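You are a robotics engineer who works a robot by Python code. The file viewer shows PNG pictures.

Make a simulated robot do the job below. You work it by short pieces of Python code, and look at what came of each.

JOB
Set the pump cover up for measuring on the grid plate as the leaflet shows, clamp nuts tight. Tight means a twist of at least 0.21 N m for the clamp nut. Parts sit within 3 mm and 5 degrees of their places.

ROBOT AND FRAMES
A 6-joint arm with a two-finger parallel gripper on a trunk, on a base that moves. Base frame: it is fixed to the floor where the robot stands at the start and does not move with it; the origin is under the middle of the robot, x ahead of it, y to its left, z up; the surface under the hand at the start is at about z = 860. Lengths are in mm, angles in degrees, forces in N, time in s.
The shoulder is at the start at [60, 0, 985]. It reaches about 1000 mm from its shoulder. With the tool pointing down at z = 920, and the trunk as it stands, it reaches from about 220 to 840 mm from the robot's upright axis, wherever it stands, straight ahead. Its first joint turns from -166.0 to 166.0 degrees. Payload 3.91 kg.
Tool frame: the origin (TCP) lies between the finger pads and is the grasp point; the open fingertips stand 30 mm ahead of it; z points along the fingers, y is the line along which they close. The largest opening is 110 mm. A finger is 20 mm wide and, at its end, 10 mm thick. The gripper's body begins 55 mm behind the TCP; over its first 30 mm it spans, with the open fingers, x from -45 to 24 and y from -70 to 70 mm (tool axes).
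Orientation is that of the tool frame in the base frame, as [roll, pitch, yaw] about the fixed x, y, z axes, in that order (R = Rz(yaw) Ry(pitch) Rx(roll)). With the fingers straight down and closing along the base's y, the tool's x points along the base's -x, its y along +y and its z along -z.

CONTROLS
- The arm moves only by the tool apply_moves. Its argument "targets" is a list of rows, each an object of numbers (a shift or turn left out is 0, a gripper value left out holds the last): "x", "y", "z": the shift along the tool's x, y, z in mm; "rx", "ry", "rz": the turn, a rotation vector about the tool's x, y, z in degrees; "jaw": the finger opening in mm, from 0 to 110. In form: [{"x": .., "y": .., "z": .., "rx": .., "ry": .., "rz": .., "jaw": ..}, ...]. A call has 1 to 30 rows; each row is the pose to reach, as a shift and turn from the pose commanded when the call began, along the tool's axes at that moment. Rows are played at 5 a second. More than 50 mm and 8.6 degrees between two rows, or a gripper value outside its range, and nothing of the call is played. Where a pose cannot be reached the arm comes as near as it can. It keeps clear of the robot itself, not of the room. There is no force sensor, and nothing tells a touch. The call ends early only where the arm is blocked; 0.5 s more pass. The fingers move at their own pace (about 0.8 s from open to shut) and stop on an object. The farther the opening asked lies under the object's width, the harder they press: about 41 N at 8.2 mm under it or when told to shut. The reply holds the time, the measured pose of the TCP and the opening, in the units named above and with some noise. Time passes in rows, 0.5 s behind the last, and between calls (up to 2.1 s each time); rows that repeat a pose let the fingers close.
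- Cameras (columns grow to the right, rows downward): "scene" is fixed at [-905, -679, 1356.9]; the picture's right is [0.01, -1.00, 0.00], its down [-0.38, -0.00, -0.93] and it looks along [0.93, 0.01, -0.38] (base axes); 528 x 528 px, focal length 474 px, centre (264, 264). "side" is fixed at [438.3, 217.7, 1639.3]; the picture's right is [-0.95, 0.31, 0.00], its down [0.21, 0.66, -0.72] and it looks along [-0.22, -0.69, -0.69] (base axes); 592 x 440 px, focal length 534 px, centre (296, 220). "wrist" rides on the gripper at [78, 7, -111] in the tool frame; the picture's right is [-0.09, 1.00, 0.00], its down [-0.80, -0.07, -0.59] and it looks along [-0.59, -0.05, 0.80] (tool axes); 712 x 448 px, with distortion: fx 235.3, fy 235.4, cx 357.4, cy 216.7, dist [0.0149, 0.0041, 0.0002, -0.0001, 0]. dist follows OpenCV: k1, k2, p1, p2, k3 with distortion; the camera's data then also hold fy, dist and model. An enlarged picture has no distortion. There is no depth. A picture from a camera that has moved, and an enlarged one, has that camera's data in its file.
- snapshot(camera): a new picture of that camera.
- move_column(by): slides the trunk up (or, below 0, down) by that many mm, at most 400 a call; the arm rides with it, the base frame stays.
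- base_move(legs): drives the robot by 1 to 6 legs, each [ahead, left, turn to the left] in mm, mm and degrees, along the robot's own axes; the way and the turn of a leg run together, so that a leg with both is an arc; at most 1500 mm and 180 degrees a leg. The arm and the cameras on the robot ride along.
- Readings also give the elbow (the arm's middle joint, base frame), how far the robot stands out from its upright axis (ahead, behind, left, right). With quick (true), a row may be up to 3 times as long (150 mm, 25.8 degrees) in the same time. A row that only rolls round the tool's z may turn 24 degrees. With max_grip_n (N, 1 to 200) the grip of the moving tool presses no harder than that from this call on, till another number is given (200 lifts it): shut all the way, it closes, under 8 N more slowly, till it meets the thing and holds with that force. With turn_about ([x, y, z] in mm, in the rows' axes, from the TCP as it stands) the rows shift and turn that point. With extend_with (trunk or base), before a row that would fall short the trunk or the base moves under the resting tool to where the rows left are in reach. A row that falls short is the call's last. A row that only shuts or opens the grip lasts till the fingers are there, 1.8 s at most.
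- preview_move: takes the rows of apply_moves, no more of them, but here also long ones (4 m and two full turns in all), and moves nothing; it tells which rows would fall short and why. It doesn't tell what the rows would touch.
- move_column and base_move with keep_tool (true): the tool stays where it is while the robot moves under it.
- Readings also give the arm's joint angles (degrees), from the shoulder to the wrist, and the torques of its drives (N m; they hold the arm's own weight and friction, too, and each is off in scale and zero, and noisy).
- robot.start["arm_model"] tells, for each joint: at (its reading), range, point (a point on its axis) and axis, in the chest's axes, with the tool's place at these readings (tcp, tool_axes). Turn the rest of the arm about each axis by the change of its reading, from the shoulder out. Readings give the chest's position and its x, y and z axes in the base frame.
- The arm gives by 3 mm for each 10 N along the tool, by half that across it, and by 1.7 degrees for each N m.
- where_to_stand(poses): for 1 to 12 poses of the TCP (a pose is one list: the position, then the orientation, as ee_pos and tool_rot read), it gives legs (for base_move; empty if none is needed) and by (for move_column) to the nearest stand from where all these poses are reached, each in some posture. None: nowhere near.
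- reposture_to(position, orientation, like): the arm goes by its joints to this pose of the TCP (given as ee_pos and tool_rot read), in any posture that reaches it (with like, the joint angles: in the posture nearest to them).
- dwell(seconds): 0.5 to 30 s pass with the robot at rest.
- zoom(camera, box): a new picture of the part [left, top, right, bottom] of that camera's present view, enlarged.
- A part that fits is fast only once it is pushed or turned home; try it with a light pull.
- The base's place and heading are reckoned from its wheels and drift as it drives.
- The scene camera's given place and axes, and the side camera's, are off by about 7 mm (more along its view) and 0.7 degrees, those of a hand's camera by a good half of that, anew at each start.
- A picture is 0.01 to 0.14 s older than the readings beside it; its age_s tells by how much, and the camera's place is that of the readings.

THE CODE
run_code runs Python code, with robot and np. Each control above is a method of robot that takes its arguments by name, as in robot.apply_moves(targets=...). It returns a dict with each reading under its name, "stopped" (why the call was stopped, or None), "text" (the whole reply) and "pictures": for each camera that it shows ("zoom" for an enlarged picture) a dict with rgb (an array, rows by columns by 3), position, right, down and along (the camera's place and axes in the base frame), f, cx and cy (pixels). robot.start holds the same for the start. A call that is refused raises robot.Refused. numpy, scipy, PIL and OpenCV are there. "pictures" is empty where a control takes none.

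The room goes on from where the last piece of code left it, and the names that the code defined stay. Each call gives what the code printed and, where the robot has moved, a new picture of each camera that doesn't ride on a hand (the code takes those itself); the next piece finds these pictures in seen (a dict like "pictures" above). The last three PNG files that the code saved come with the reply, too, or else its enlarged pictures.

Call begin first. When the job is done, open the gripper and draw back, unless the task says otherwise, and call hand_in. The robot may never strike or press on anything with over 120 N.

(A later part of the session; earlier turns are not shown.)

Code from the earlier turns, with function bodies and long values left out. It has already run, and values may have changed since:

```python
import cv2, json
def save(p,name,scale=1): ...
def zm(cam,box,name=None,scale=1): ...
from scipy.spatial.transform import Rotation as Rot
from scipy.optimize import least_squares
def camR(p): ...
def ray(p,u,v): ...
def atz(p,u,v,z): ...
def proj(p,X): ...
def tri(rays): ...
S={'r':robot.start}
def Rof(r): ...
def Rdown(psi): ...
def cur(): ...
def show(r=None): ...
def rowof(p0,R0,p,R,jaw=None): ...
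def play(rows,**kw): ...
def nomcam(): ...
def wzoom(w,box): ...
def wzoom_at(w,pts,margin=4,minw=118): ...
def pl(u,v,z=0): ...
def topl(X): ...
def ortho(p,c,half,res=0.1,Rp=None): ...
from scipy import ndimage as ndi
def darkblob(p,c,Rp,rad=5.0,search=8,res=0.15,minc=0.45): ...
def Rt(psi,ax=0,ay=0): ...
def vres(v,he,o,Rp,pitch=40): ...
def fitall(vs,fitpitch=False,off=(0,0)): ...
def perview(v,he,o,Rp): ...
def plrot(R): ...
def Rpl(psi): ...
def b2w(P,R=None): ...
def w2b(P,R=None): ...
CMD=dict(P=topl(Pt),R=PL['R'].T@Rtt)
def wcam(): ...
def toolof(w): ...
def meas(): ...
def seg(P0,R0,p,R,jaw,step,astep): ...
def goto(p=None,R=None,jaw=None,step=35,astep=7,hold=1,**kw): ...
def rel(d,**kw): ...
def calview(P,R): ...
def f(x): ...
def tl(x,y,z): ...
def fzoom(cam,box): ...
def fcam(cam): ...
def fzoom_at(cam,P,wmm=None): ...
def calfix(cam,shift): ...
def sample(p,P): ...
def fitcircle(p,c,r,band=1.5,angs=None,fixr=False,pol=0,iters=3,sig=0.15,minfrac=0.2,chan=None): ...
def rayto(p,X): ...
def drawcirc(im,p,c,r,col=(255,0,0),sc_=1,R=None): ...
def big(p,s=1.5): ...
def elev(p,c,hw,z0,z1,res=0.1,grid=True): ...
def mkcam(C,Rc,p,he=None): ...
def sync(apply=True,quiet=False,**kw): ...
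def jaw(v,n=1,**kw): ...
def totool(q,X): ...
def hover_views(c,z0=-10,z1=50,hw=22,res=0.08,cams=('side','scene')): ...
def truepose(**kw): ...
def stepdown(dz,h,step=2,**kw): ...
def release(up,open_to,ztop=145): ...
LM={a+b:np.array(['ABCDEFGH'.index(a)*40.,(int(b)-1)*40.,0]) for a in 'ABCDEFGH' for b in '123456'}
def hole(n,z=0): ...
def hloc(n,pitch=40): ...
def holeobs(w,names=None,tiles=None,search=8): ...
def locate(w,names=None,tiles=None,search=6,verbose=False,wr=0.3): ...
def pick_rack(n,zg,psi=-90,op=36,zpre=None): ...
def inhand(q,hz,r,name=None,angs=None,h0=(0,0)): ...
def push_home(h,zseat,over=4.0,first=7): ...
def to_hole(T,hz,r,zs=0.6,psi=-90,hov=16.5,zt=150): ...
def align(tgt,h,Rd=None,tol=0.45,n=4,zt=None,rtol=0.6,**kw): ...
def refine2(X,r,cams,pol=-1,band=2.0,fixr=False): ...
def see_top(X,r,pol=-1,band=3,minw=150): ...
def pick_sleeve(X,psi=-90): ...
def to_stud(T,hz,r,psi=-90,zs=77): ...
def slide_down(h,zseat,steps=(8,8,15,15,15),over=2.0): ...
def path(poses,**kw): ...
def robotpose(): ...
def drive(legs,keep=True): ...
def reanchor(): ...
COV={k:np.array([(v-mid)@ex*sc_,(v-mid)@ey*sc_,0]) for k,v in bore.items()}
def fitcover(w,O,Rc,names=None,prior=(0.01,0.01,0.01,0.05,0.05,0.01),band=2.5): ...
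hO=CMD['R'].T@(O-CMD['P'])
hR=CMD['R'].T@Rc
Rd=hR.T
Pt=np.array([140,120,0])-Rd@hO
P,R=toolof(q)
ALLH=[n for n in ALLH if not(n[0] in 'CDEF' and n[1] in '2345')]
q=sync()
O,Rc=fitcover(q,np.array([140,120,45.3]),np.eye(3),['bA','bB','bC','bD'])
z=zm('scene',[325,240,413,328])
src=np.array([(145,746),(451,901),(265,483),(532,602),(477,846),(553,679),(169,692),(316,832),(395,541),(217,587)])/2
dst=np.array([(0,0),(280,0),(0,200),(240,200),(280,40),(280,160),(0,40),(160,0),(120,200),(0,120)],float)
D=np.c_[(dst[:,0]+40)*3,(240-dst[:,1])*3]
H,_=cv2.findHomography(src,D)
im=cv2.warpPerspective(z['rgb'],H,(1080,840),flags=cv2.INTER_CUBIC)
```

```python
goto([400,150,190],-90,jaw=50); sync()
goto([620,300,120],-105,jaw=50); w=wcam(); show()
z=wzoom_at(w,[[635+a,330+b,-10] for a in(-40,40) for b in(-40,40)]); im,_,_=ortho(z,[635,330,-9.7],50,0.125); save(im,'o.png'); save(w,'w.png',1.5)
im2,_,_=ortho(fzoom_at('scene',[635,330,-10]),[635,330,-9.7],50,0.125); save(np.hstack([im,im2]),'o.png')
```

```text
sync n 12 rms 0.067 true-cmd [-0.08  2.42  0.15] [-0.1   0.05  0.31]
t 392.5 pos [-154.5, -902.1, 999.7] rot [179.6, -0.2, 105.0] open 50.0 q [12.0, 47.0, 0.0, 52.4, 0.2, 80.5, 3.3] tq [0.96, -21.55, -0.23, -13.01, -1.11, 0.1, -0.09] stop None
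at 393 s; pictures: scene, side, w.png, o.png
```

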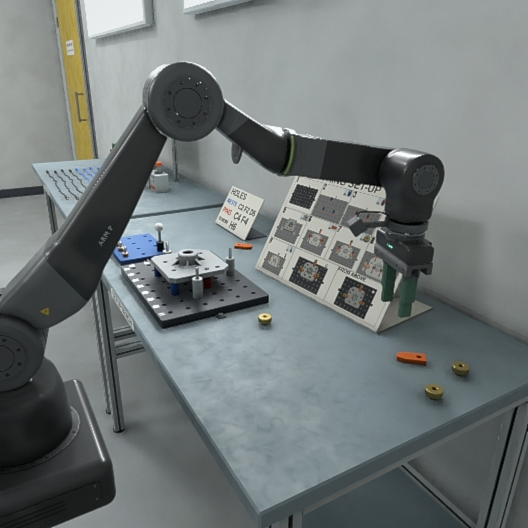

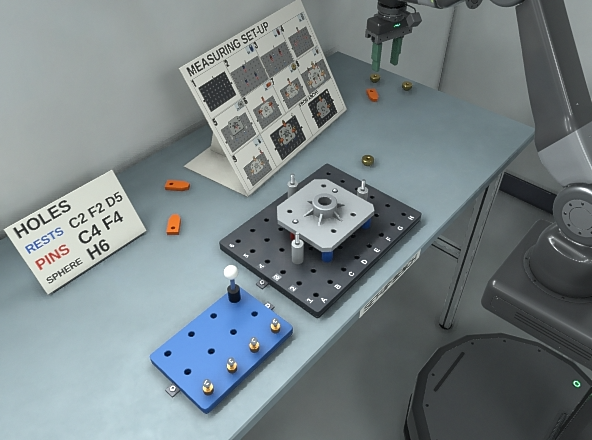

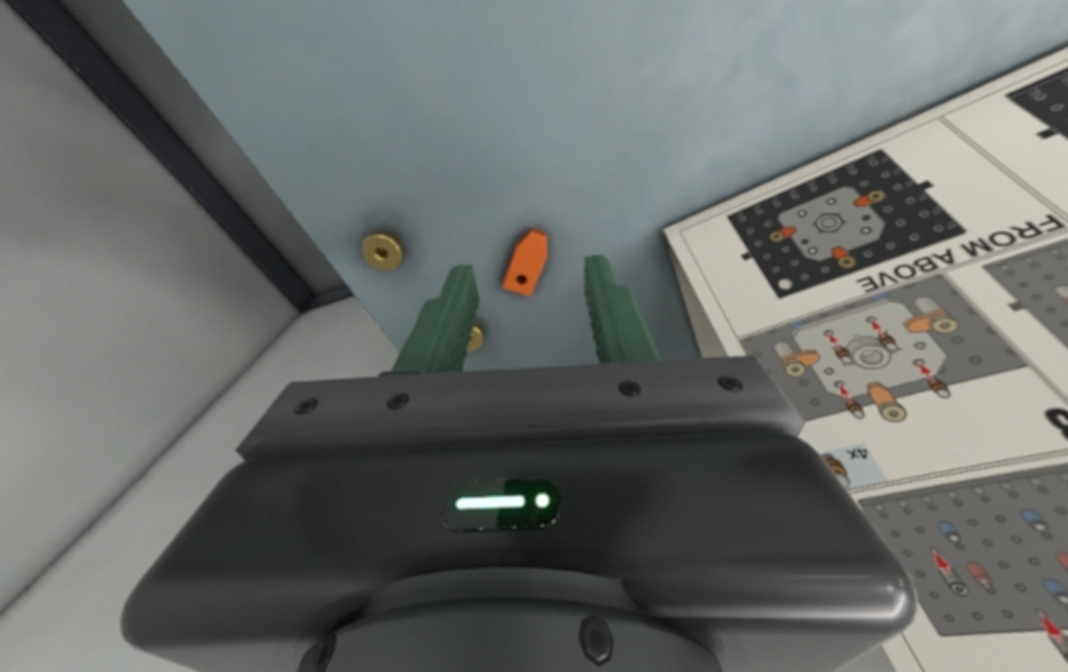

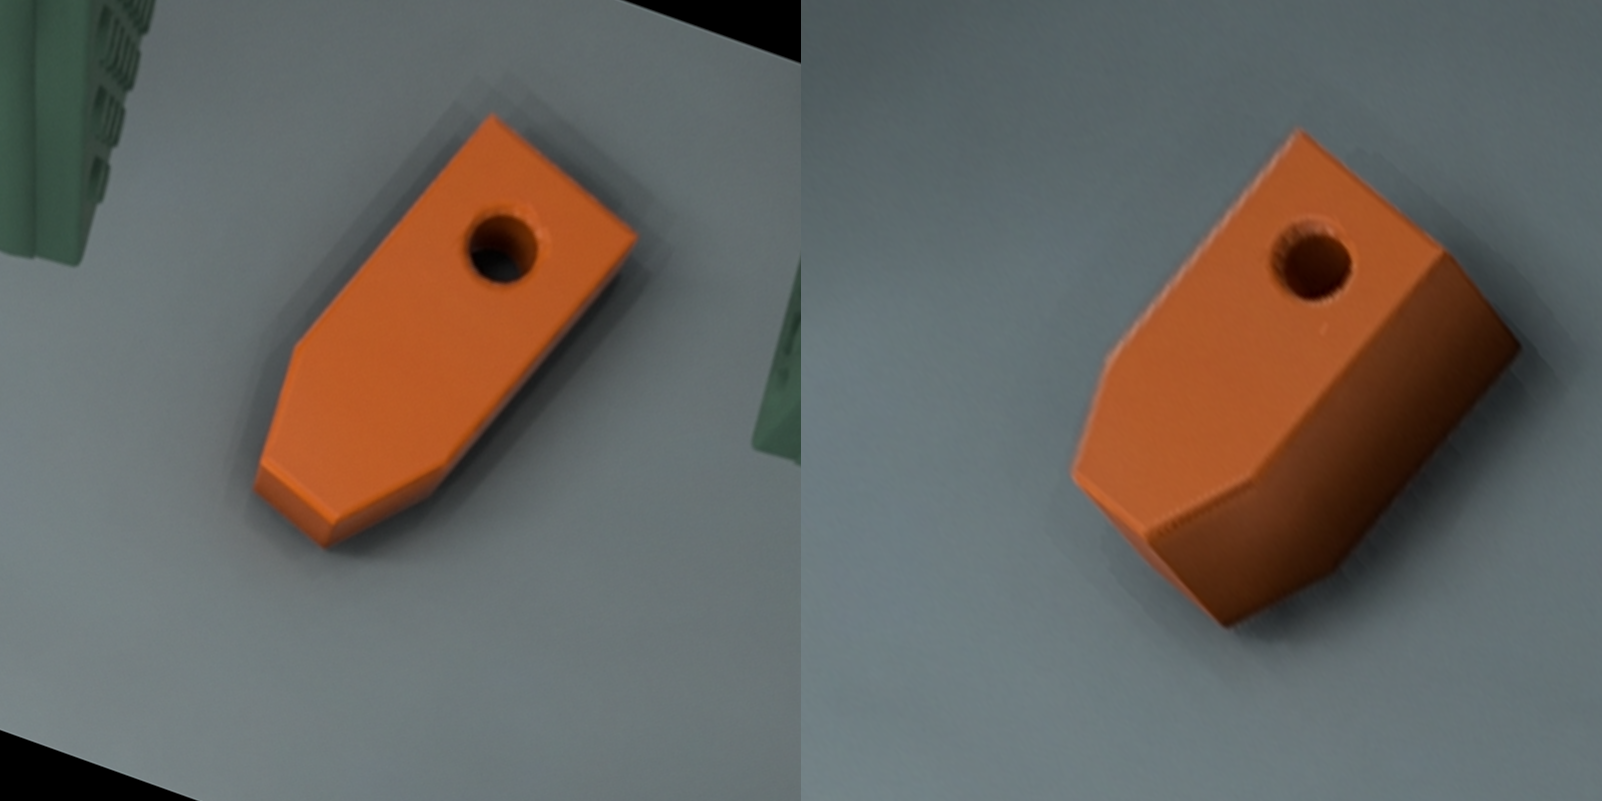

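```python
from scipy.spatial import ConvexHull
CLP=np.array([(-12,-12),(26,-12),(40,-6),(40,6),(26,12),(-12,12)],float); CLT=10.0
def clverts(x):
    R=Rot.from_euler('z',x[3],degrees=True).as_matrix()
    V=np.array([[a,b,zz] for zz in(0,-CLT) for a,b in CLP]); return x[:3]+V@R.T
def fitclamp(p,x0,wz=0.02,band=3.0,name=None,quiet=False):
    x=np.array(x0,float); img=p['rgb'].astype(np.float32); oc=(img[...,0]-img[...,2])/(img.sum(2)+30)
    mmpx=np.linalg.norm(x[:3]-p['position'])/p['f']
    for it in range(4):
        uv=proj(p,clverts(x)); hv=ConvexHull(uv).vertices; obs=[]; b=max(0.6,band/2**it)/mmpx
        for i,j in zip(hv,np.roll(hv,-1)):
            L=np.linalg.norm(uv[j]-uv[i]); 
            if L*mmpx<4: continue
            t=(uv[j]-uv[i])/L; n=np.array([t[1],-t[0]])
            for s_ in np.linspace(0.12,0.88,int(L*mmpx/1.2)):
                c=uv[i]+s_*(uv[j]-uv[i]); ss=np.arange(-b-3,b+3,0.25); pts=c+ss[:,None]*n
                pr=ndi.map_coordinates(oc,[pts[:,1],pts[:,0]],order=1,mode='nearest'); g=-ndi.gaussian_filter1d(pr,4,order=1,mode='nearest'); g[np.abs(ss)>b]=0; k=g.argmax()
                if pr[:k+1].max()-pr[k:].min()>0.12: obs.append((i,j,pts[k]))
        def f(y):
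            uv=proj(p,clverts(y)); out=[]
            for i,j,pt in obs:
                t=uv[j]-uv[i]; t/=np.linalg.norm(t); out.append(((pt-uv[i])@np.array([t[1],-t[0]]))*mmpx)
            return np.r_[out,(y[2]-x0[2])*wz]
        s=least_squares(f,x,loss='cauchy',f_scale=0.15); x=s.x
    if not quiet: print('   clamp',x,'n',len(obs),'inl %.2f'%np.mean(np.abs(s.fun[:-1])<0.25))
    if name:
        im=big(p,1.3); uv=(proj(p,clverts(x))+.5)*1.3-.5
        for k in range(6):
            for o_ in(0,6): cv2.line(im,tuple(np.int32(uv[k+o_]*16)),tuple(np.int32(uv[(k+1)%6+o_]*16)),(0,255,255) if o_==0 else (0,120,255),1,cv2.LINE_AA,4)
        drawcirc(im,p,x[:3]-[0,0,.8],4.35,(0,255,0),1.3); save(im,name)
    return x
def seeclamp(w,x0,**kw):
    z=wzoom_at(w,clverts(np.array(x0,float)),margin=10); return fitclamp(z,x0,**kw)
x=seeclamp(w,[648,349.3,-9.7,-130.2],wz=5)
print(fitclamp(fzoom_at('scene',x[:3]),x,wz=5))
def clampgrip(x,off=8): 
    a=np.radians(x[3]); return x[:2]+off*np.array([np.cos(a),np.sin(a)])
goto([*clampgrip(x),60],x[3],jaw=44,step=20); w=wcam(); x2=seeclamp(w,x,name='z1.png'); seeclamp(w,x,wz=5); show()
```

```text
clamp [ 647.89  349.2    -9.71 -130.17] n 117 inl 0.74
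   clamp [ 649.02  347.09   -9.72 -130.12] n 126 inl 0.57
[ 649.02  347.09   -9.72 -130.12]
   clamp [ 647.15  349.53  -10.9  -130.16] n 116 inl 0.94
   clamp [ 646.92  349.32   -9.72 -130.07] n 119 inl 0.77
t 394.0 pos [-153.3, -951.3, 940.0] rot [179.9, 0.0, 79.6] open 44.0 q [13.1, 56.3, 0.0, 44.6, 0.0, 78.8, 27.7] tq [-0.26, -25.59, -0.79, -13.52, -1.05, 0.09, -0.21] stop None
at 394 s; pictures: scene, side, z1.png
```

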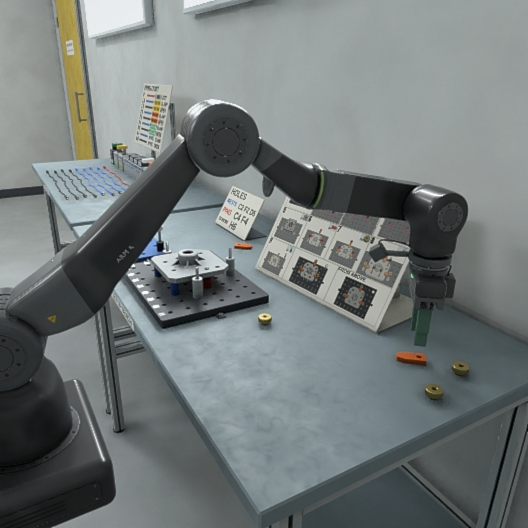

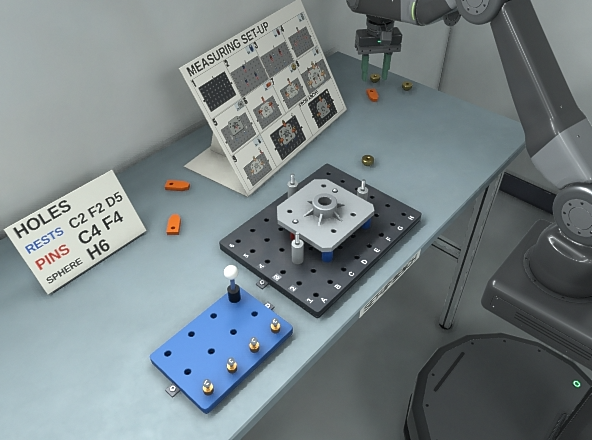

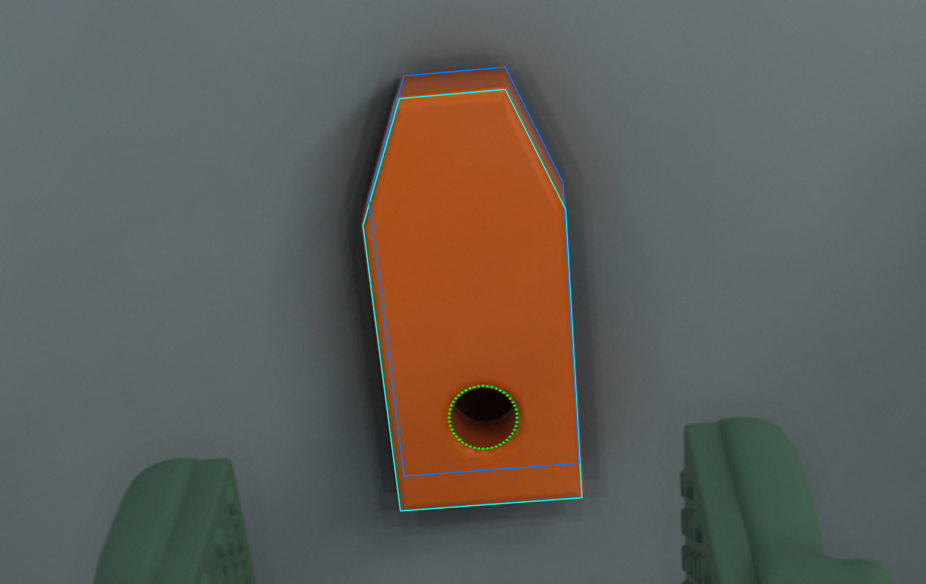

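```python
def grab_clamp(x,flip=False,off=8):
    psi=x[3]+(180 if flip else 0)
    goto([*clampgrip(x,off),30],psi,step=12); w=wcam(); x=seeclamp(w,x,wz=0.3); psi=x[3]+(180 if flip else 0)
    goto([*clampgrip(x,off),x[2]-10+31.8],psi,step=6)
    jaw(0,max_grip_n=35); jaw(0); print('open',S['r']['opening'])
    rel([0,0,10],step=4,hold=0); rel([0,0,30],step=15)
    return x+[0,0,40,0]
def clamp_inhand(q,xg,name='z1.png',wz=0.05):
    P,R=toolof(q); x=seeclamp(q,xg,name=name,wz=wz); h=R.T@(x[:3]-P); dpsi=(x[3]-plrot(R)[0]+180)%360-180
    print('   in hand: hole top',h,'dpsi',round(dpsi,2)); return h,dpsi
def clampx(q,h,dpsi):
    P,R=toolof(q); return np.r_[P+R@h,plrot(R)[0]+dpsi]
xg=grab_clamp(x2); w=wcam(); hc,dp=clamp_inhand(w,xg)
goto([*CMD['P'][:2],150],step=25,hold=0); goto([560,220,150],-100,hold=0); 
def clamp_to_stud(T,ang,hc,dp):
    Rd=Rdown(ang-dp); Pt=np.r_[T,0]-Rd@hc
    goto([Pt[0],Pt[1],150],Rd); q=sync()
    goto([Pt[0],Pt[1],Pt[2]+100],Rd,step=20); goto([Pt[0],Pt[1],Pt[2]+87],Rd,step=6)
    q,P,R=truepose(); hc,dp=clamp_inhand(q,clampx(q,hc,dp)); Rd=Rdown(ang-dp)
    q=align(T,hc,Rd)
    save(np.hstack(hover_views(T,50,110,hw=28,res=0.09)),'z2.png'); return hc,dp
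T=LM['E6'][:2]; hc,dp=clamp_to_stud(T,-90,hc,dp)
```

```text
clamp [ 647.67  348.54  -11.26 -130.19] n 116 inl 0.96
open 23.3
   clamp [ 648.18  348.75   28.19 -130.8 ] n 116 inl 0.79
   in hand: hole top [-8.49 -0.26 22.35] dpsi -0.6
sync n 13 rms 0.083 true-cmd [-0.14  0.65 -0.74] [ 0.07 -0.41 -0.14]
   clamp [159.75 199.49  87.68 -89.84] n 118 inl 0.80
   in hand: hole top [-8.57 -0.1  22.28] dpsi -0.3
  align err [0.25 0.51 0.  ] [ 0.13 -0.26 -0.16] n 13 z 87.69
  align err [0.48 0.55 0.  ] [ 0.16 -0.27 -0.16] n 13 z 87.24
  align err [-0.25 -0.03  0.  ] [ 0.21 -0.3  -0.18] n 12 z 87.19
at 409 s; pictures: scene, side, z1.png, z2.png
```

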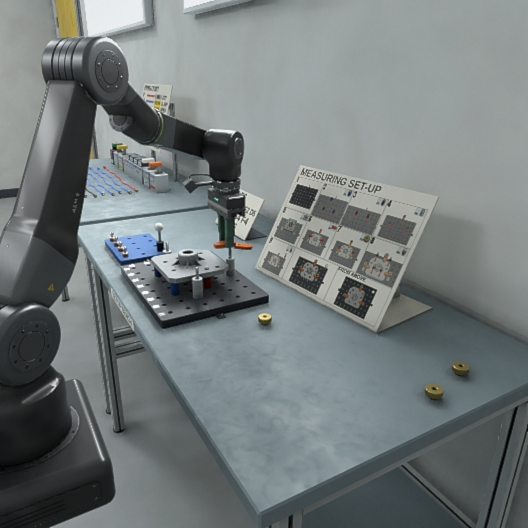

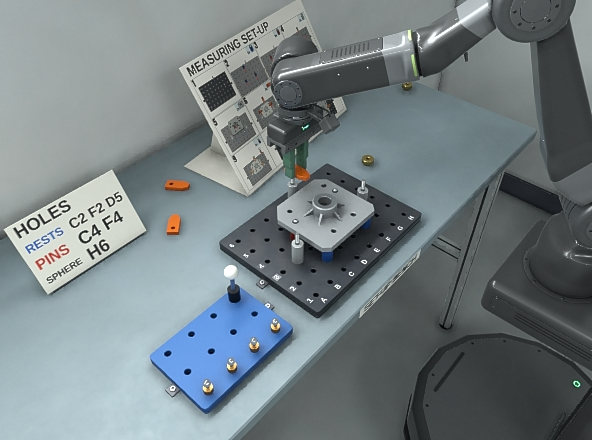

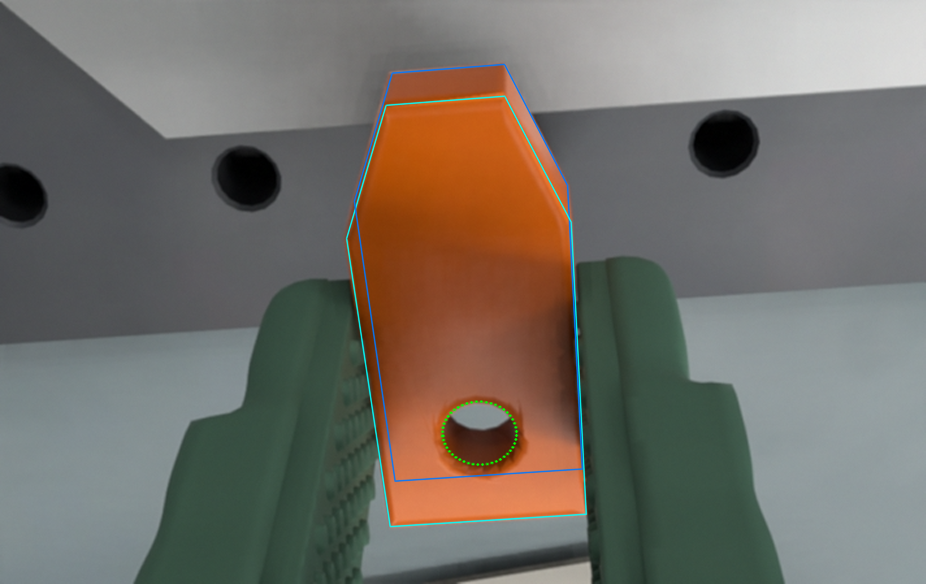

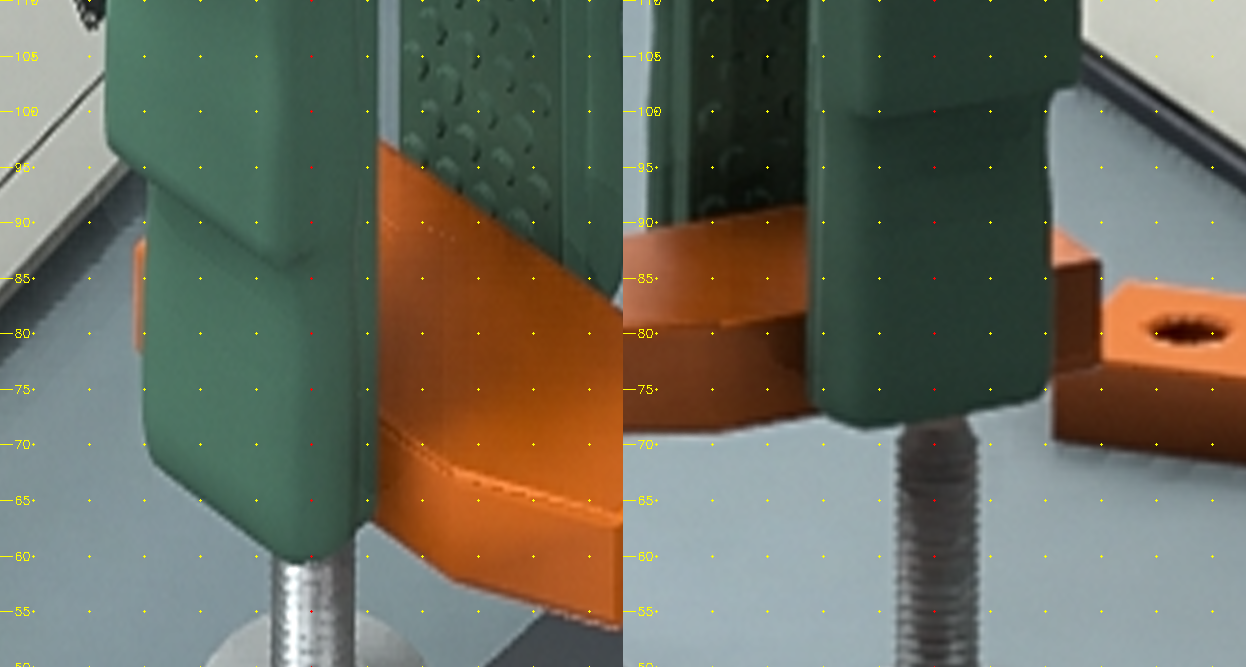

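```python
def clamp_down(hc):
    for s_ in(5,4,8,8):
        q,d=stepdown(s_,hc,step=2)
        if d[2]>2.2: print('BLOCKED'); return False,d[2],q
    P,R=toolof(q); gap=(P+R@hc)[2]-56.0
    q,d=stepdown(gap+1.2,hc,step=2); P,R=toolof(q); gap=(P+R@hc)[2]-56.0; print('gap',gap)
    return abs(gap)<1.6,d[2],q
rel([0,0.45,0])
ok,dz,q=clamp_down(hc)
clamp_inhand(q,clampx(q,hc,dp))
save(np.hstack(hover_views(T,25,85,hw=40,res=0.11)),'z2.png')
```

```text
down: held pt [160.34 200.43  81.87] true-cmd [ 0.26 -0.01 -0.49] tq -20.36 -11.55 n 11
  down: held pt [160.11 200.88  78.24] true-cmd [ 0.02  0.45 -0.12] tq -19.47 -11.27 n 11
  down: held pt [160.5  200.75  70.79] true-cmd [0.43 0.28 0.41] tq -20.15 -11.67 n 11
  down: held pt [160.18 200.71  62.07] true-cmd [ 0.13  0.23 -0.3 ] tq -20.3 -11.38 n 9
  down: held pt [160.31 200.6   55.48] true-cmd [0.29 0.07 0.36] tq -19.73 -8.38 n 8
gap -0.5202871703663021
   clamp [160.42 203.01  52.35 -88.39] n 95 inl 0.77
   in hand: hole top [-10.99  -0.25  25.41] dpsi 1.1
at 415 s; pictures: scene, side, z1.png, z2.png
```

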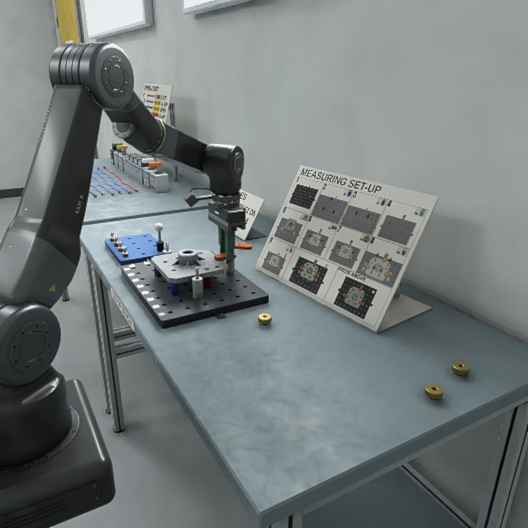

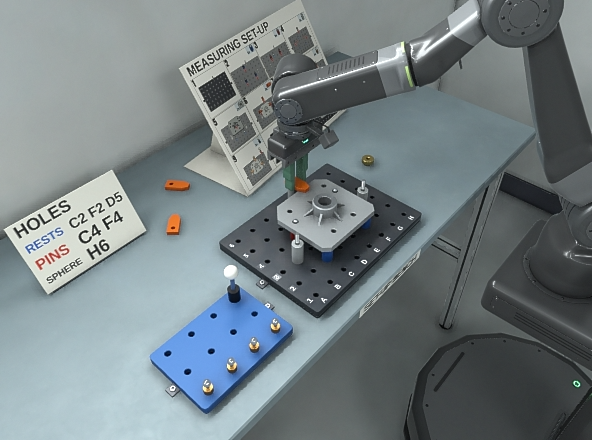

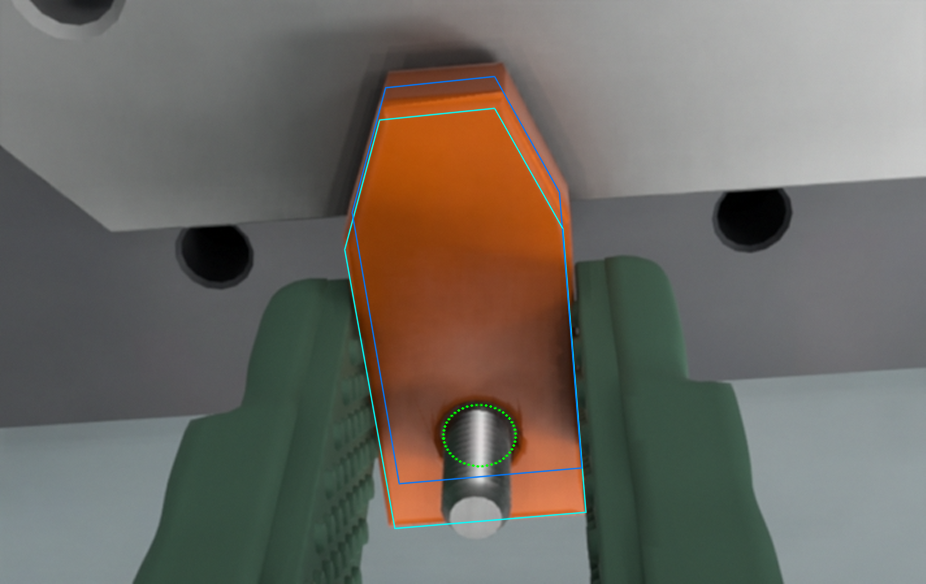

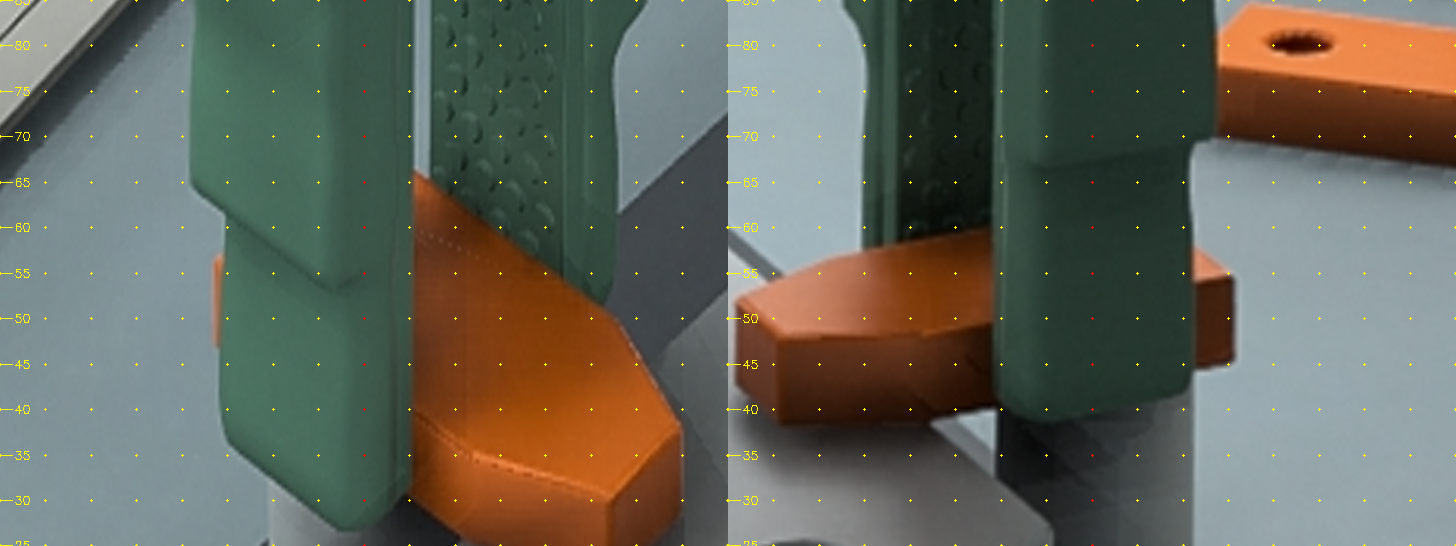

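```python
jaw(40); jaw(40); rel([0,0,30],step=10,hold=0); goto([160,185,140],-90,jaw=60); q=sync()
x=seeclamp(q,[160,200,56.4,-90],wz=2,band=1.5,name='z1.png')
save(np.hstack(hover_views(T,25,85,hw=45,res=0.125)),'z2.png')
goto([160,110,230],-90); sync()
drive([[10,390,0]])
q=reanchor()
```

```text
sync n 14 rms 0.088 true-cmd [ 0.66 -0.56 -0.8 ] [ 0.26 -0.16  0.48]
   clamp [160.02 200.3   55.06 -89.91] n 112 inl 0.97
sync n 22 rms 0.078 true-cmd [ 0.03 -1.05  0.75] [0.01 0.09 0.03]
clock: 427.3
ee_pos: [144.3, -511.2, 1111.2]
tool_rot: [179.7, 0.0, 119.9]
opening: 60.0
joint angles: [8.1, 15.5, 0.0, 81.8, 0.2, 82.7, -7.8]
joint torques: [0.72, -10.93, -1.61, -13.68, -1.08, -0.01, 0.03]
elbow: [72.4, -162.3, 1411.3]
trunk travel left (down, up): [-400.0, 140.0]
robot x, y, heading: [18.8, -50.7, -59.8]
stands out: [512.0, 280.0, 280.0, 280.0]
chest position: [16.8, -47.7, 984.7]
chest axes: [[0.5038, -0.8638, -0.0006], [0.8638, 0.5038, -0.0001], [0.0004, -0.0005, 1.0]]
robot (array([  43.91, -352.61]), np.float64(90.23010736343635)) tool [165.23 109.01 230.43] [-90.07  -0.3    0.  ]
sync n 22 rms 0.088 true-cmd [-5.16  0.13  0.57] [-0.05 -0.15  0.09]
sync n 22 rms 0.086 true-cmd [-0.07 -0.01  0.02] [ 0.   -0.01 -0.  ]
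drift [-5.22  0.12  0.58] 0.08813984691818177 robot (array([  39.39, -352.68]), np.float64(90.31824721035453))
at 427 s; pictures: scene, side, z1.png, z2.png
```

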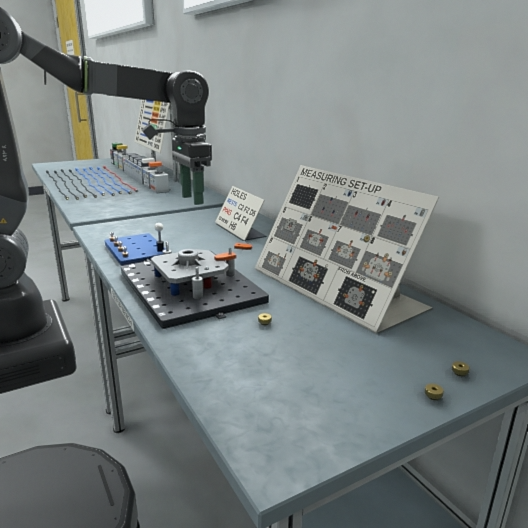

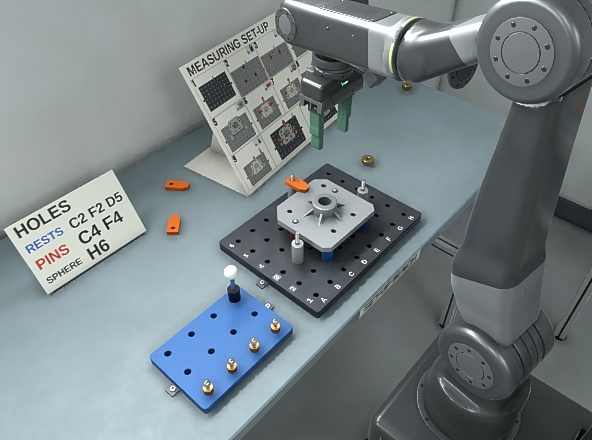

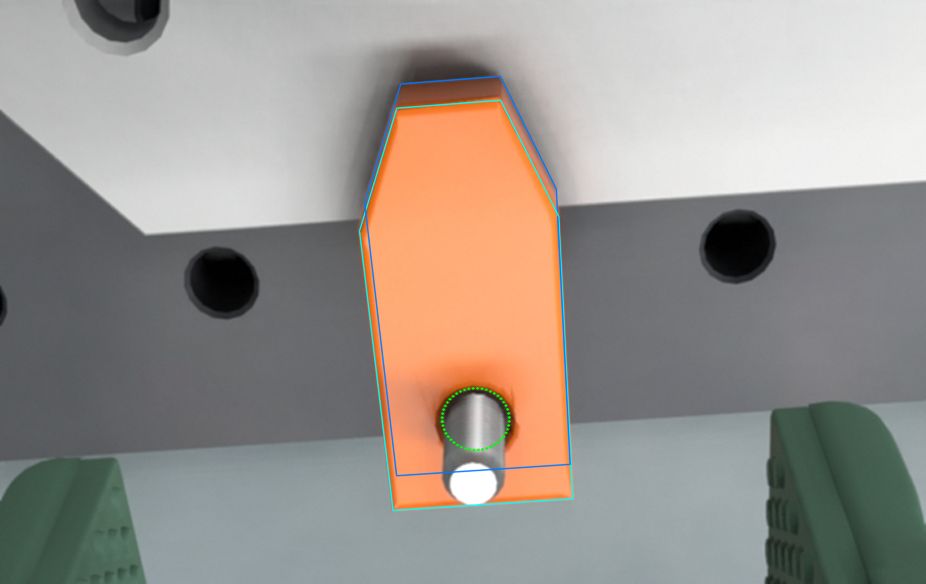

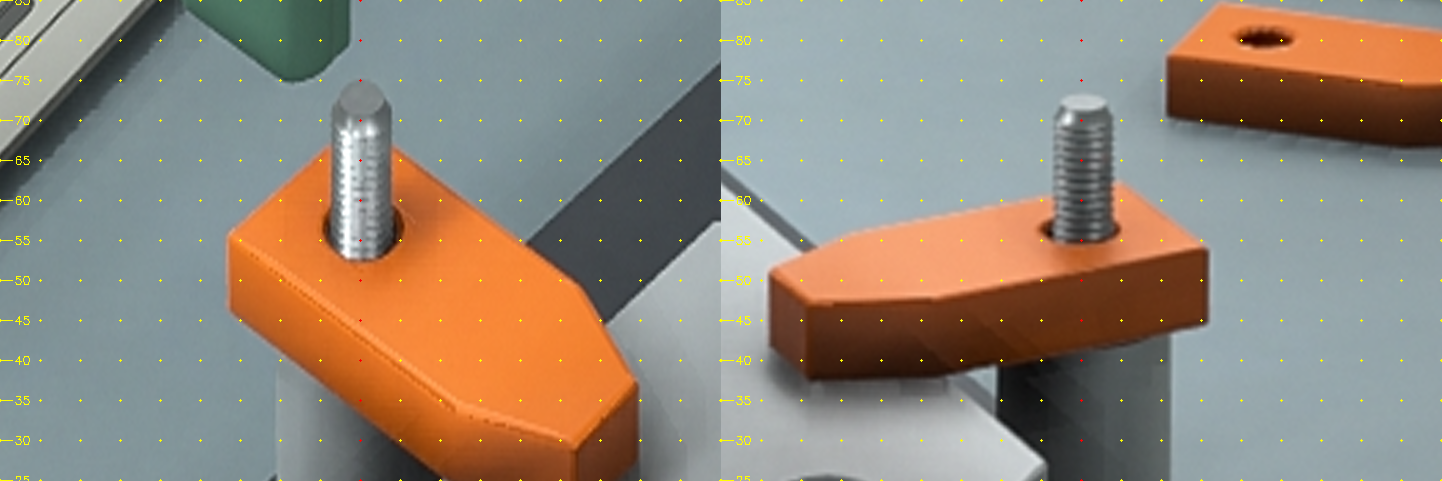

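```python
z=fzoom('side',[150,165,210,245]); sdc=fcam('side')
a=atz(sdc,171.5,184,-9.7); b=atz(sdc,189,185,-9.7); c1=np.r_[a,np.degrees(np.arctan2(*(b-a)[1::-1]))]
a=atz(sdc,173,227,-9.7); b=atz(sdc,174.5,215,-9.7); c2=np.r_[a,np.degrees(np.arctan2(*(b-a)[1::-1]))]
print(c1,c2)
c1=fitclamp(fzoom_at('side',c1[:3]),c1,wz=5,band=6,name='z1.png'); c2=fitclamp(fzoom_at('side',c2[:3]),c2,wz=5,band=6)
goto([-20,250,200],-90); q=sync(); show()
goto([0,330,200],-90); w=wcam(); save(w,'w.png',1.5)
```

```text
[ 29.99 447.24  -9.7  -53.54] [-54.44 336.76  -9.7   46.29]
   clamp [ 40.95 465.66 -25.88 -54.82] n 116 inl 0.87
   clamp [-55.94 334.77  -9.7   44.31] n 105 inl 0.58
sync n 10 rms 0.061 true-cmd [-0.43  0.51  0.28] [0.1  0.15 0.02]
t 429.9 pos [371.3, -544.1, 1081.0] rot [179.7, 0.0, 119.9] open 60.0 q [-12.7, 33.0, 0.0, 62.7, 0.2, 84.2, 13.0] tq [1.28, -17.79, -0.12, -14.08, -1.14, 0.05, -0.07] stop None
at 431 s; pictures: scene, side, z1.png, w.png
```

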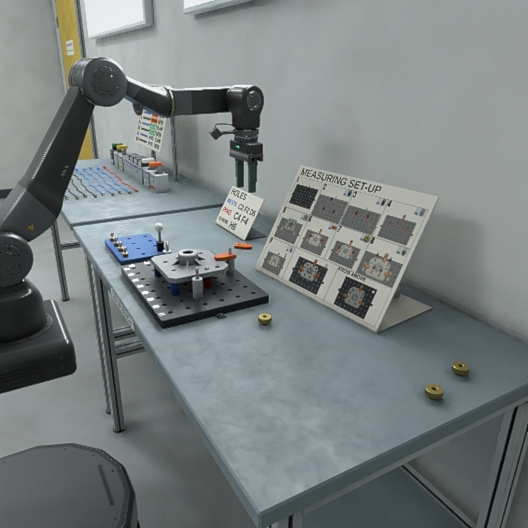

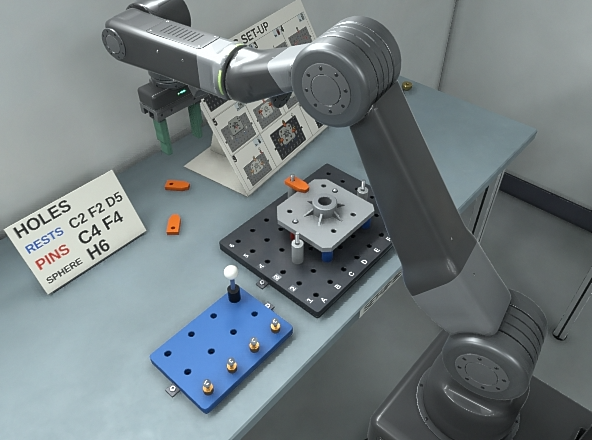

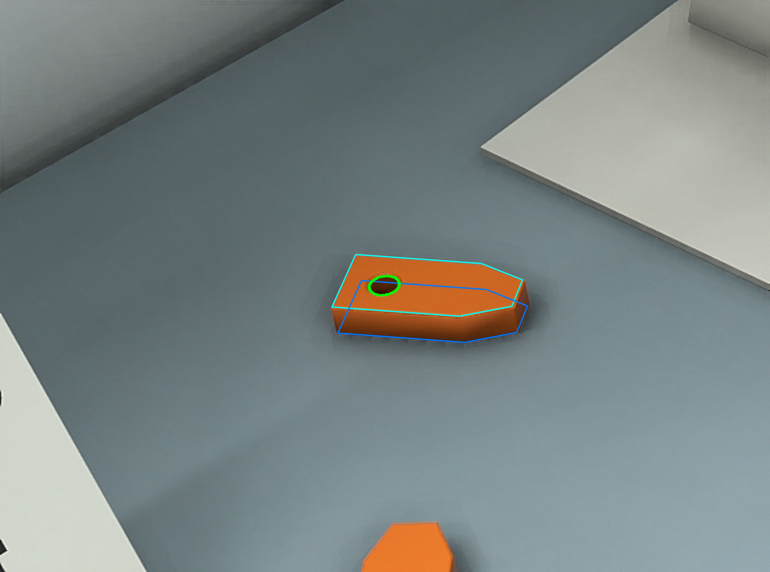

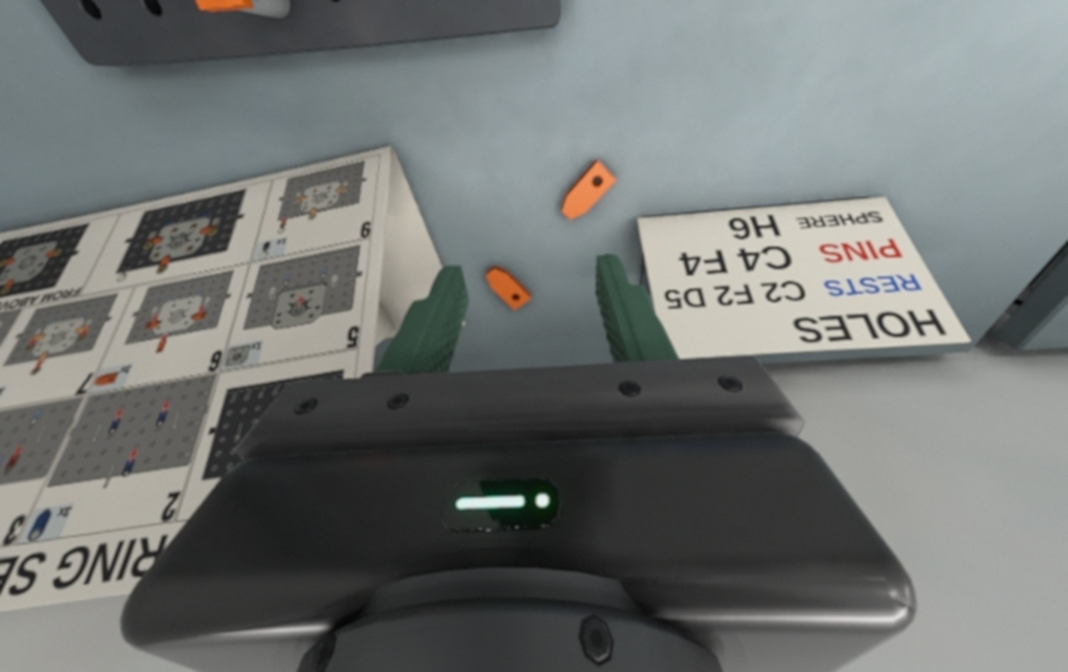

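```python
goto([20,250,120],-90); q=sync(); show(); print(CMD['P'])
zA=fzoom_at('scene',CMD['P']+[0,0,130],340); save(zA,'z1.png',1.8)
zB=fzoom_at('side',CMD['P']+[0,0,130],440); save(zB,'z2.png',1.8)
zW=wzoom(q,[180,100,420,251]); save(zW,'z3.png',1.5)
```

```text
sync n 9 rms 0.051 true-cmd [ 1.11 -0.15 -1.23] [0.02 0.2  0.01]
t 432.5 pos [335.9, -563.1, 999.7] rot [179.7, 0.0, 119.9] open 60.0 q [-8.4, 36.2, 0.0, 71.3, 0.2, 72.4, 8.8] tq [0.05, -18.46, -0.2, -12.65, -1.13, 0.13, 0.03] stop None
[ 21.11 249.85 118.77]
at 432 s; pictures: scene, side, z1.png, z2.png, z3.png
```

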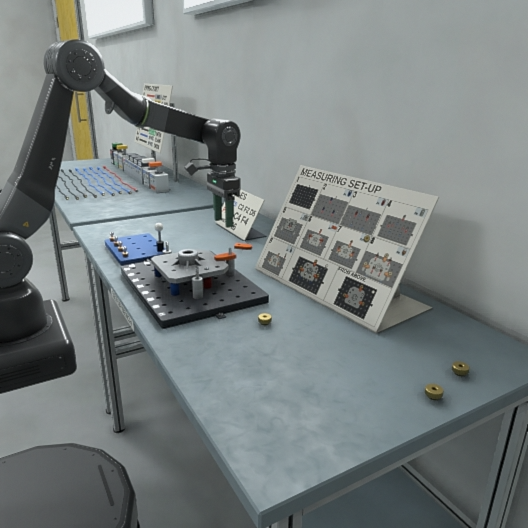

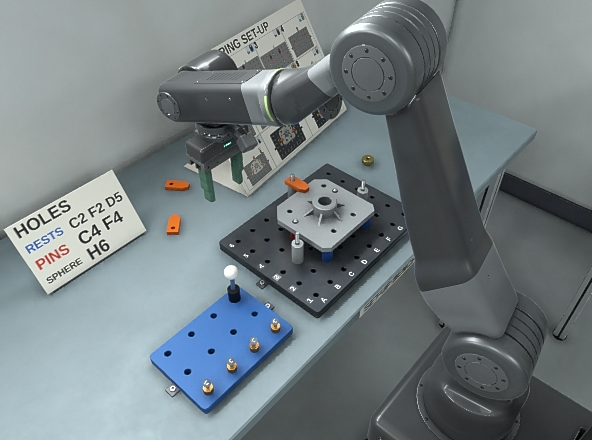

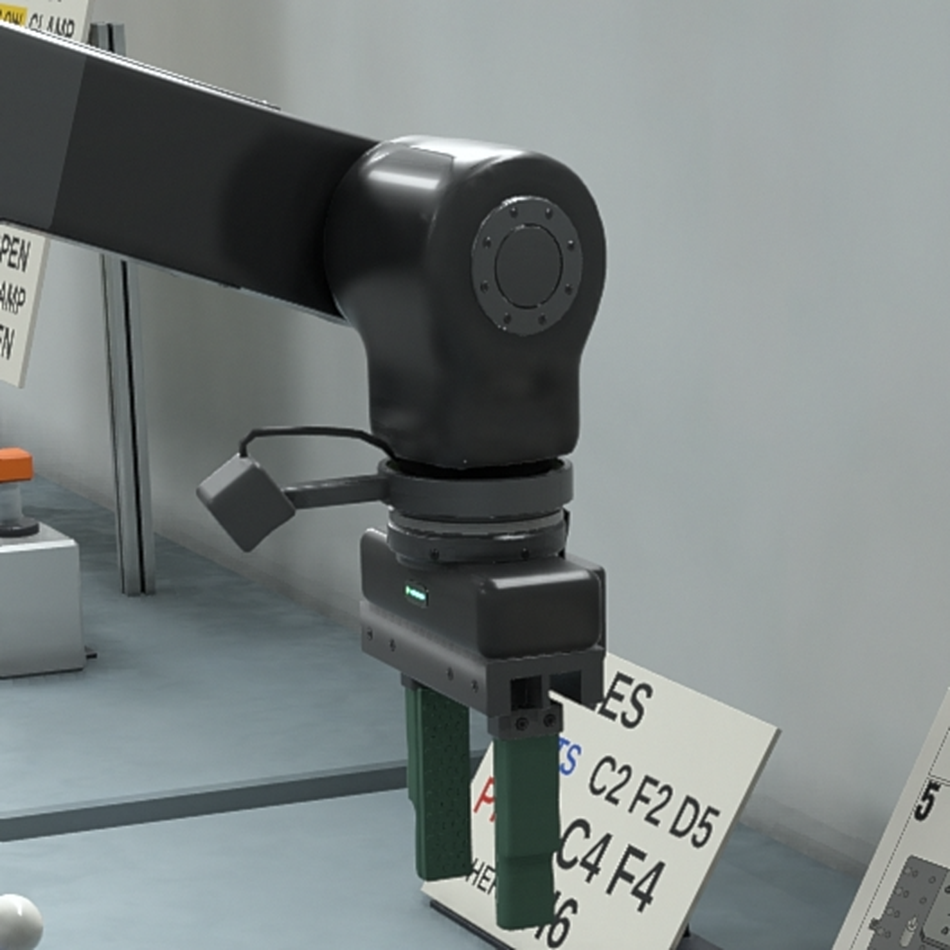

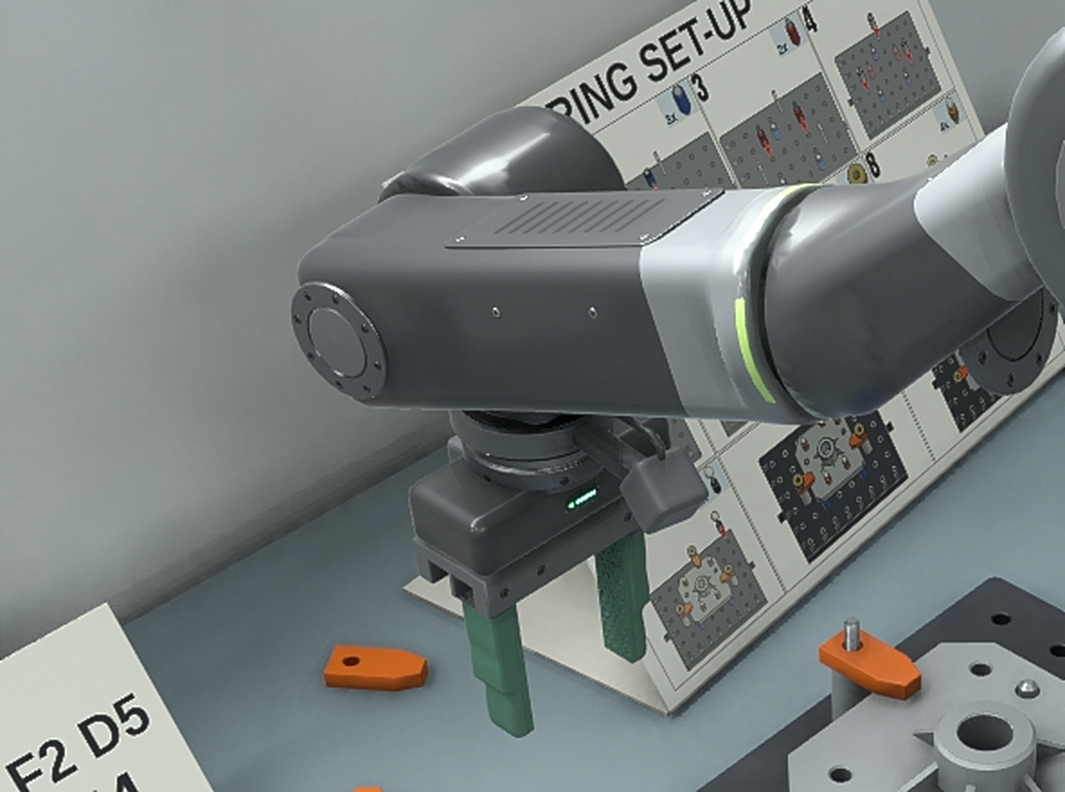

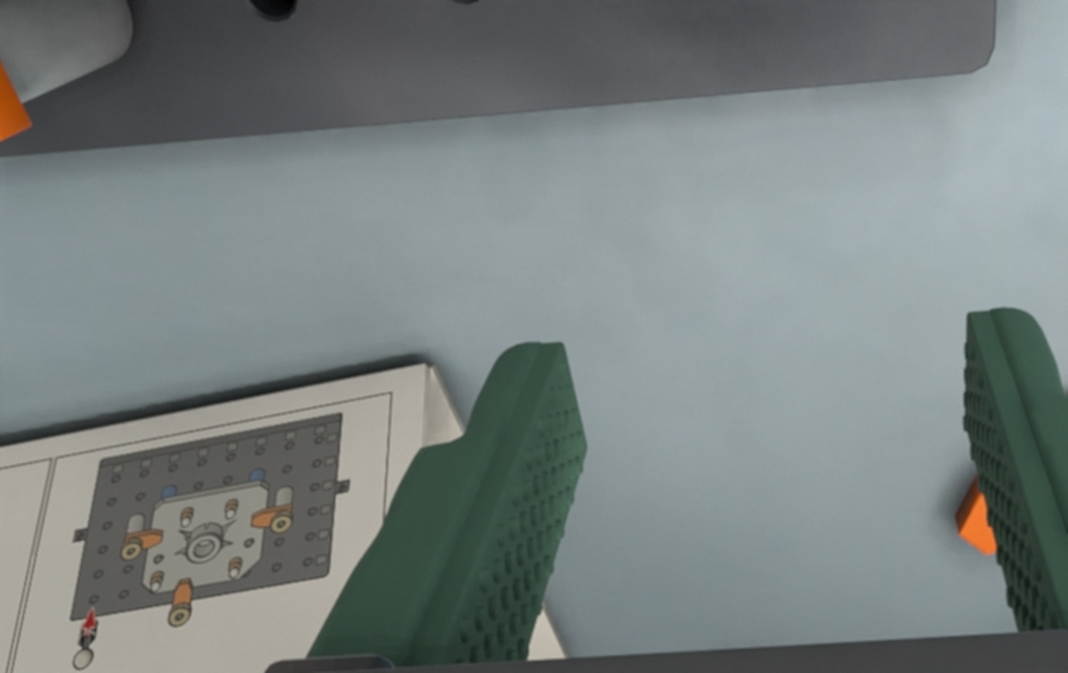

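```python
P=CMD['P']; W0=P+[0,0,205]; ang=np.radians(robotpose()[1]-S['r']['joint angles'][0]); ax=np.array([np.sin(ang),-np.cos(ang),0]); print(np.degrees(ang))
for nm,p,uv in(('right face',zA,(529,265)),('left face',zB,(337,341))):
    X,e=tri([ray(p,uv[0]/1.8,uv[1]/1.8),(W0,ax)]); print(nm,(X-W0)@ax,e)
X,e=tri([ray(zA,247/1.8,502/1.8),ray(zB,667/1.8,488/1.8)]); print('camera body centre',CMD['R'].T@(X-P),e)
# leaflet corners from 6x zooms
goto([0,120,200],-90)
a=fzoom_at('scene',[100,443,245]); b=fzoom_at('side',[100,443,245]); c=fzoom_at('side',[160,450,0],260)
save(np.hstack([a['rgb'][:440],b['rgb'],c['rgb']]),'z1.png')
print(atz(zB,665/1.8,712/1.8,-18),atz(zB,403/1.8,590/1.8,-18))
```

```text
98.81824721035453
right face 36.08009713460066 [0.7267175109176318, 0.7267175109176627]
left face -96.7150590423542 [0.7825494511281496, 0.7825494511280633]
camera body centre [  84.61    5.81 -126.28] [0.05172855415404281, 0.05172855415407167]
[119.12 297.52 -18.  ] [ 94.15 483.35 -18.  ]
at 434 s; pictures: scene, side, z1.png
```

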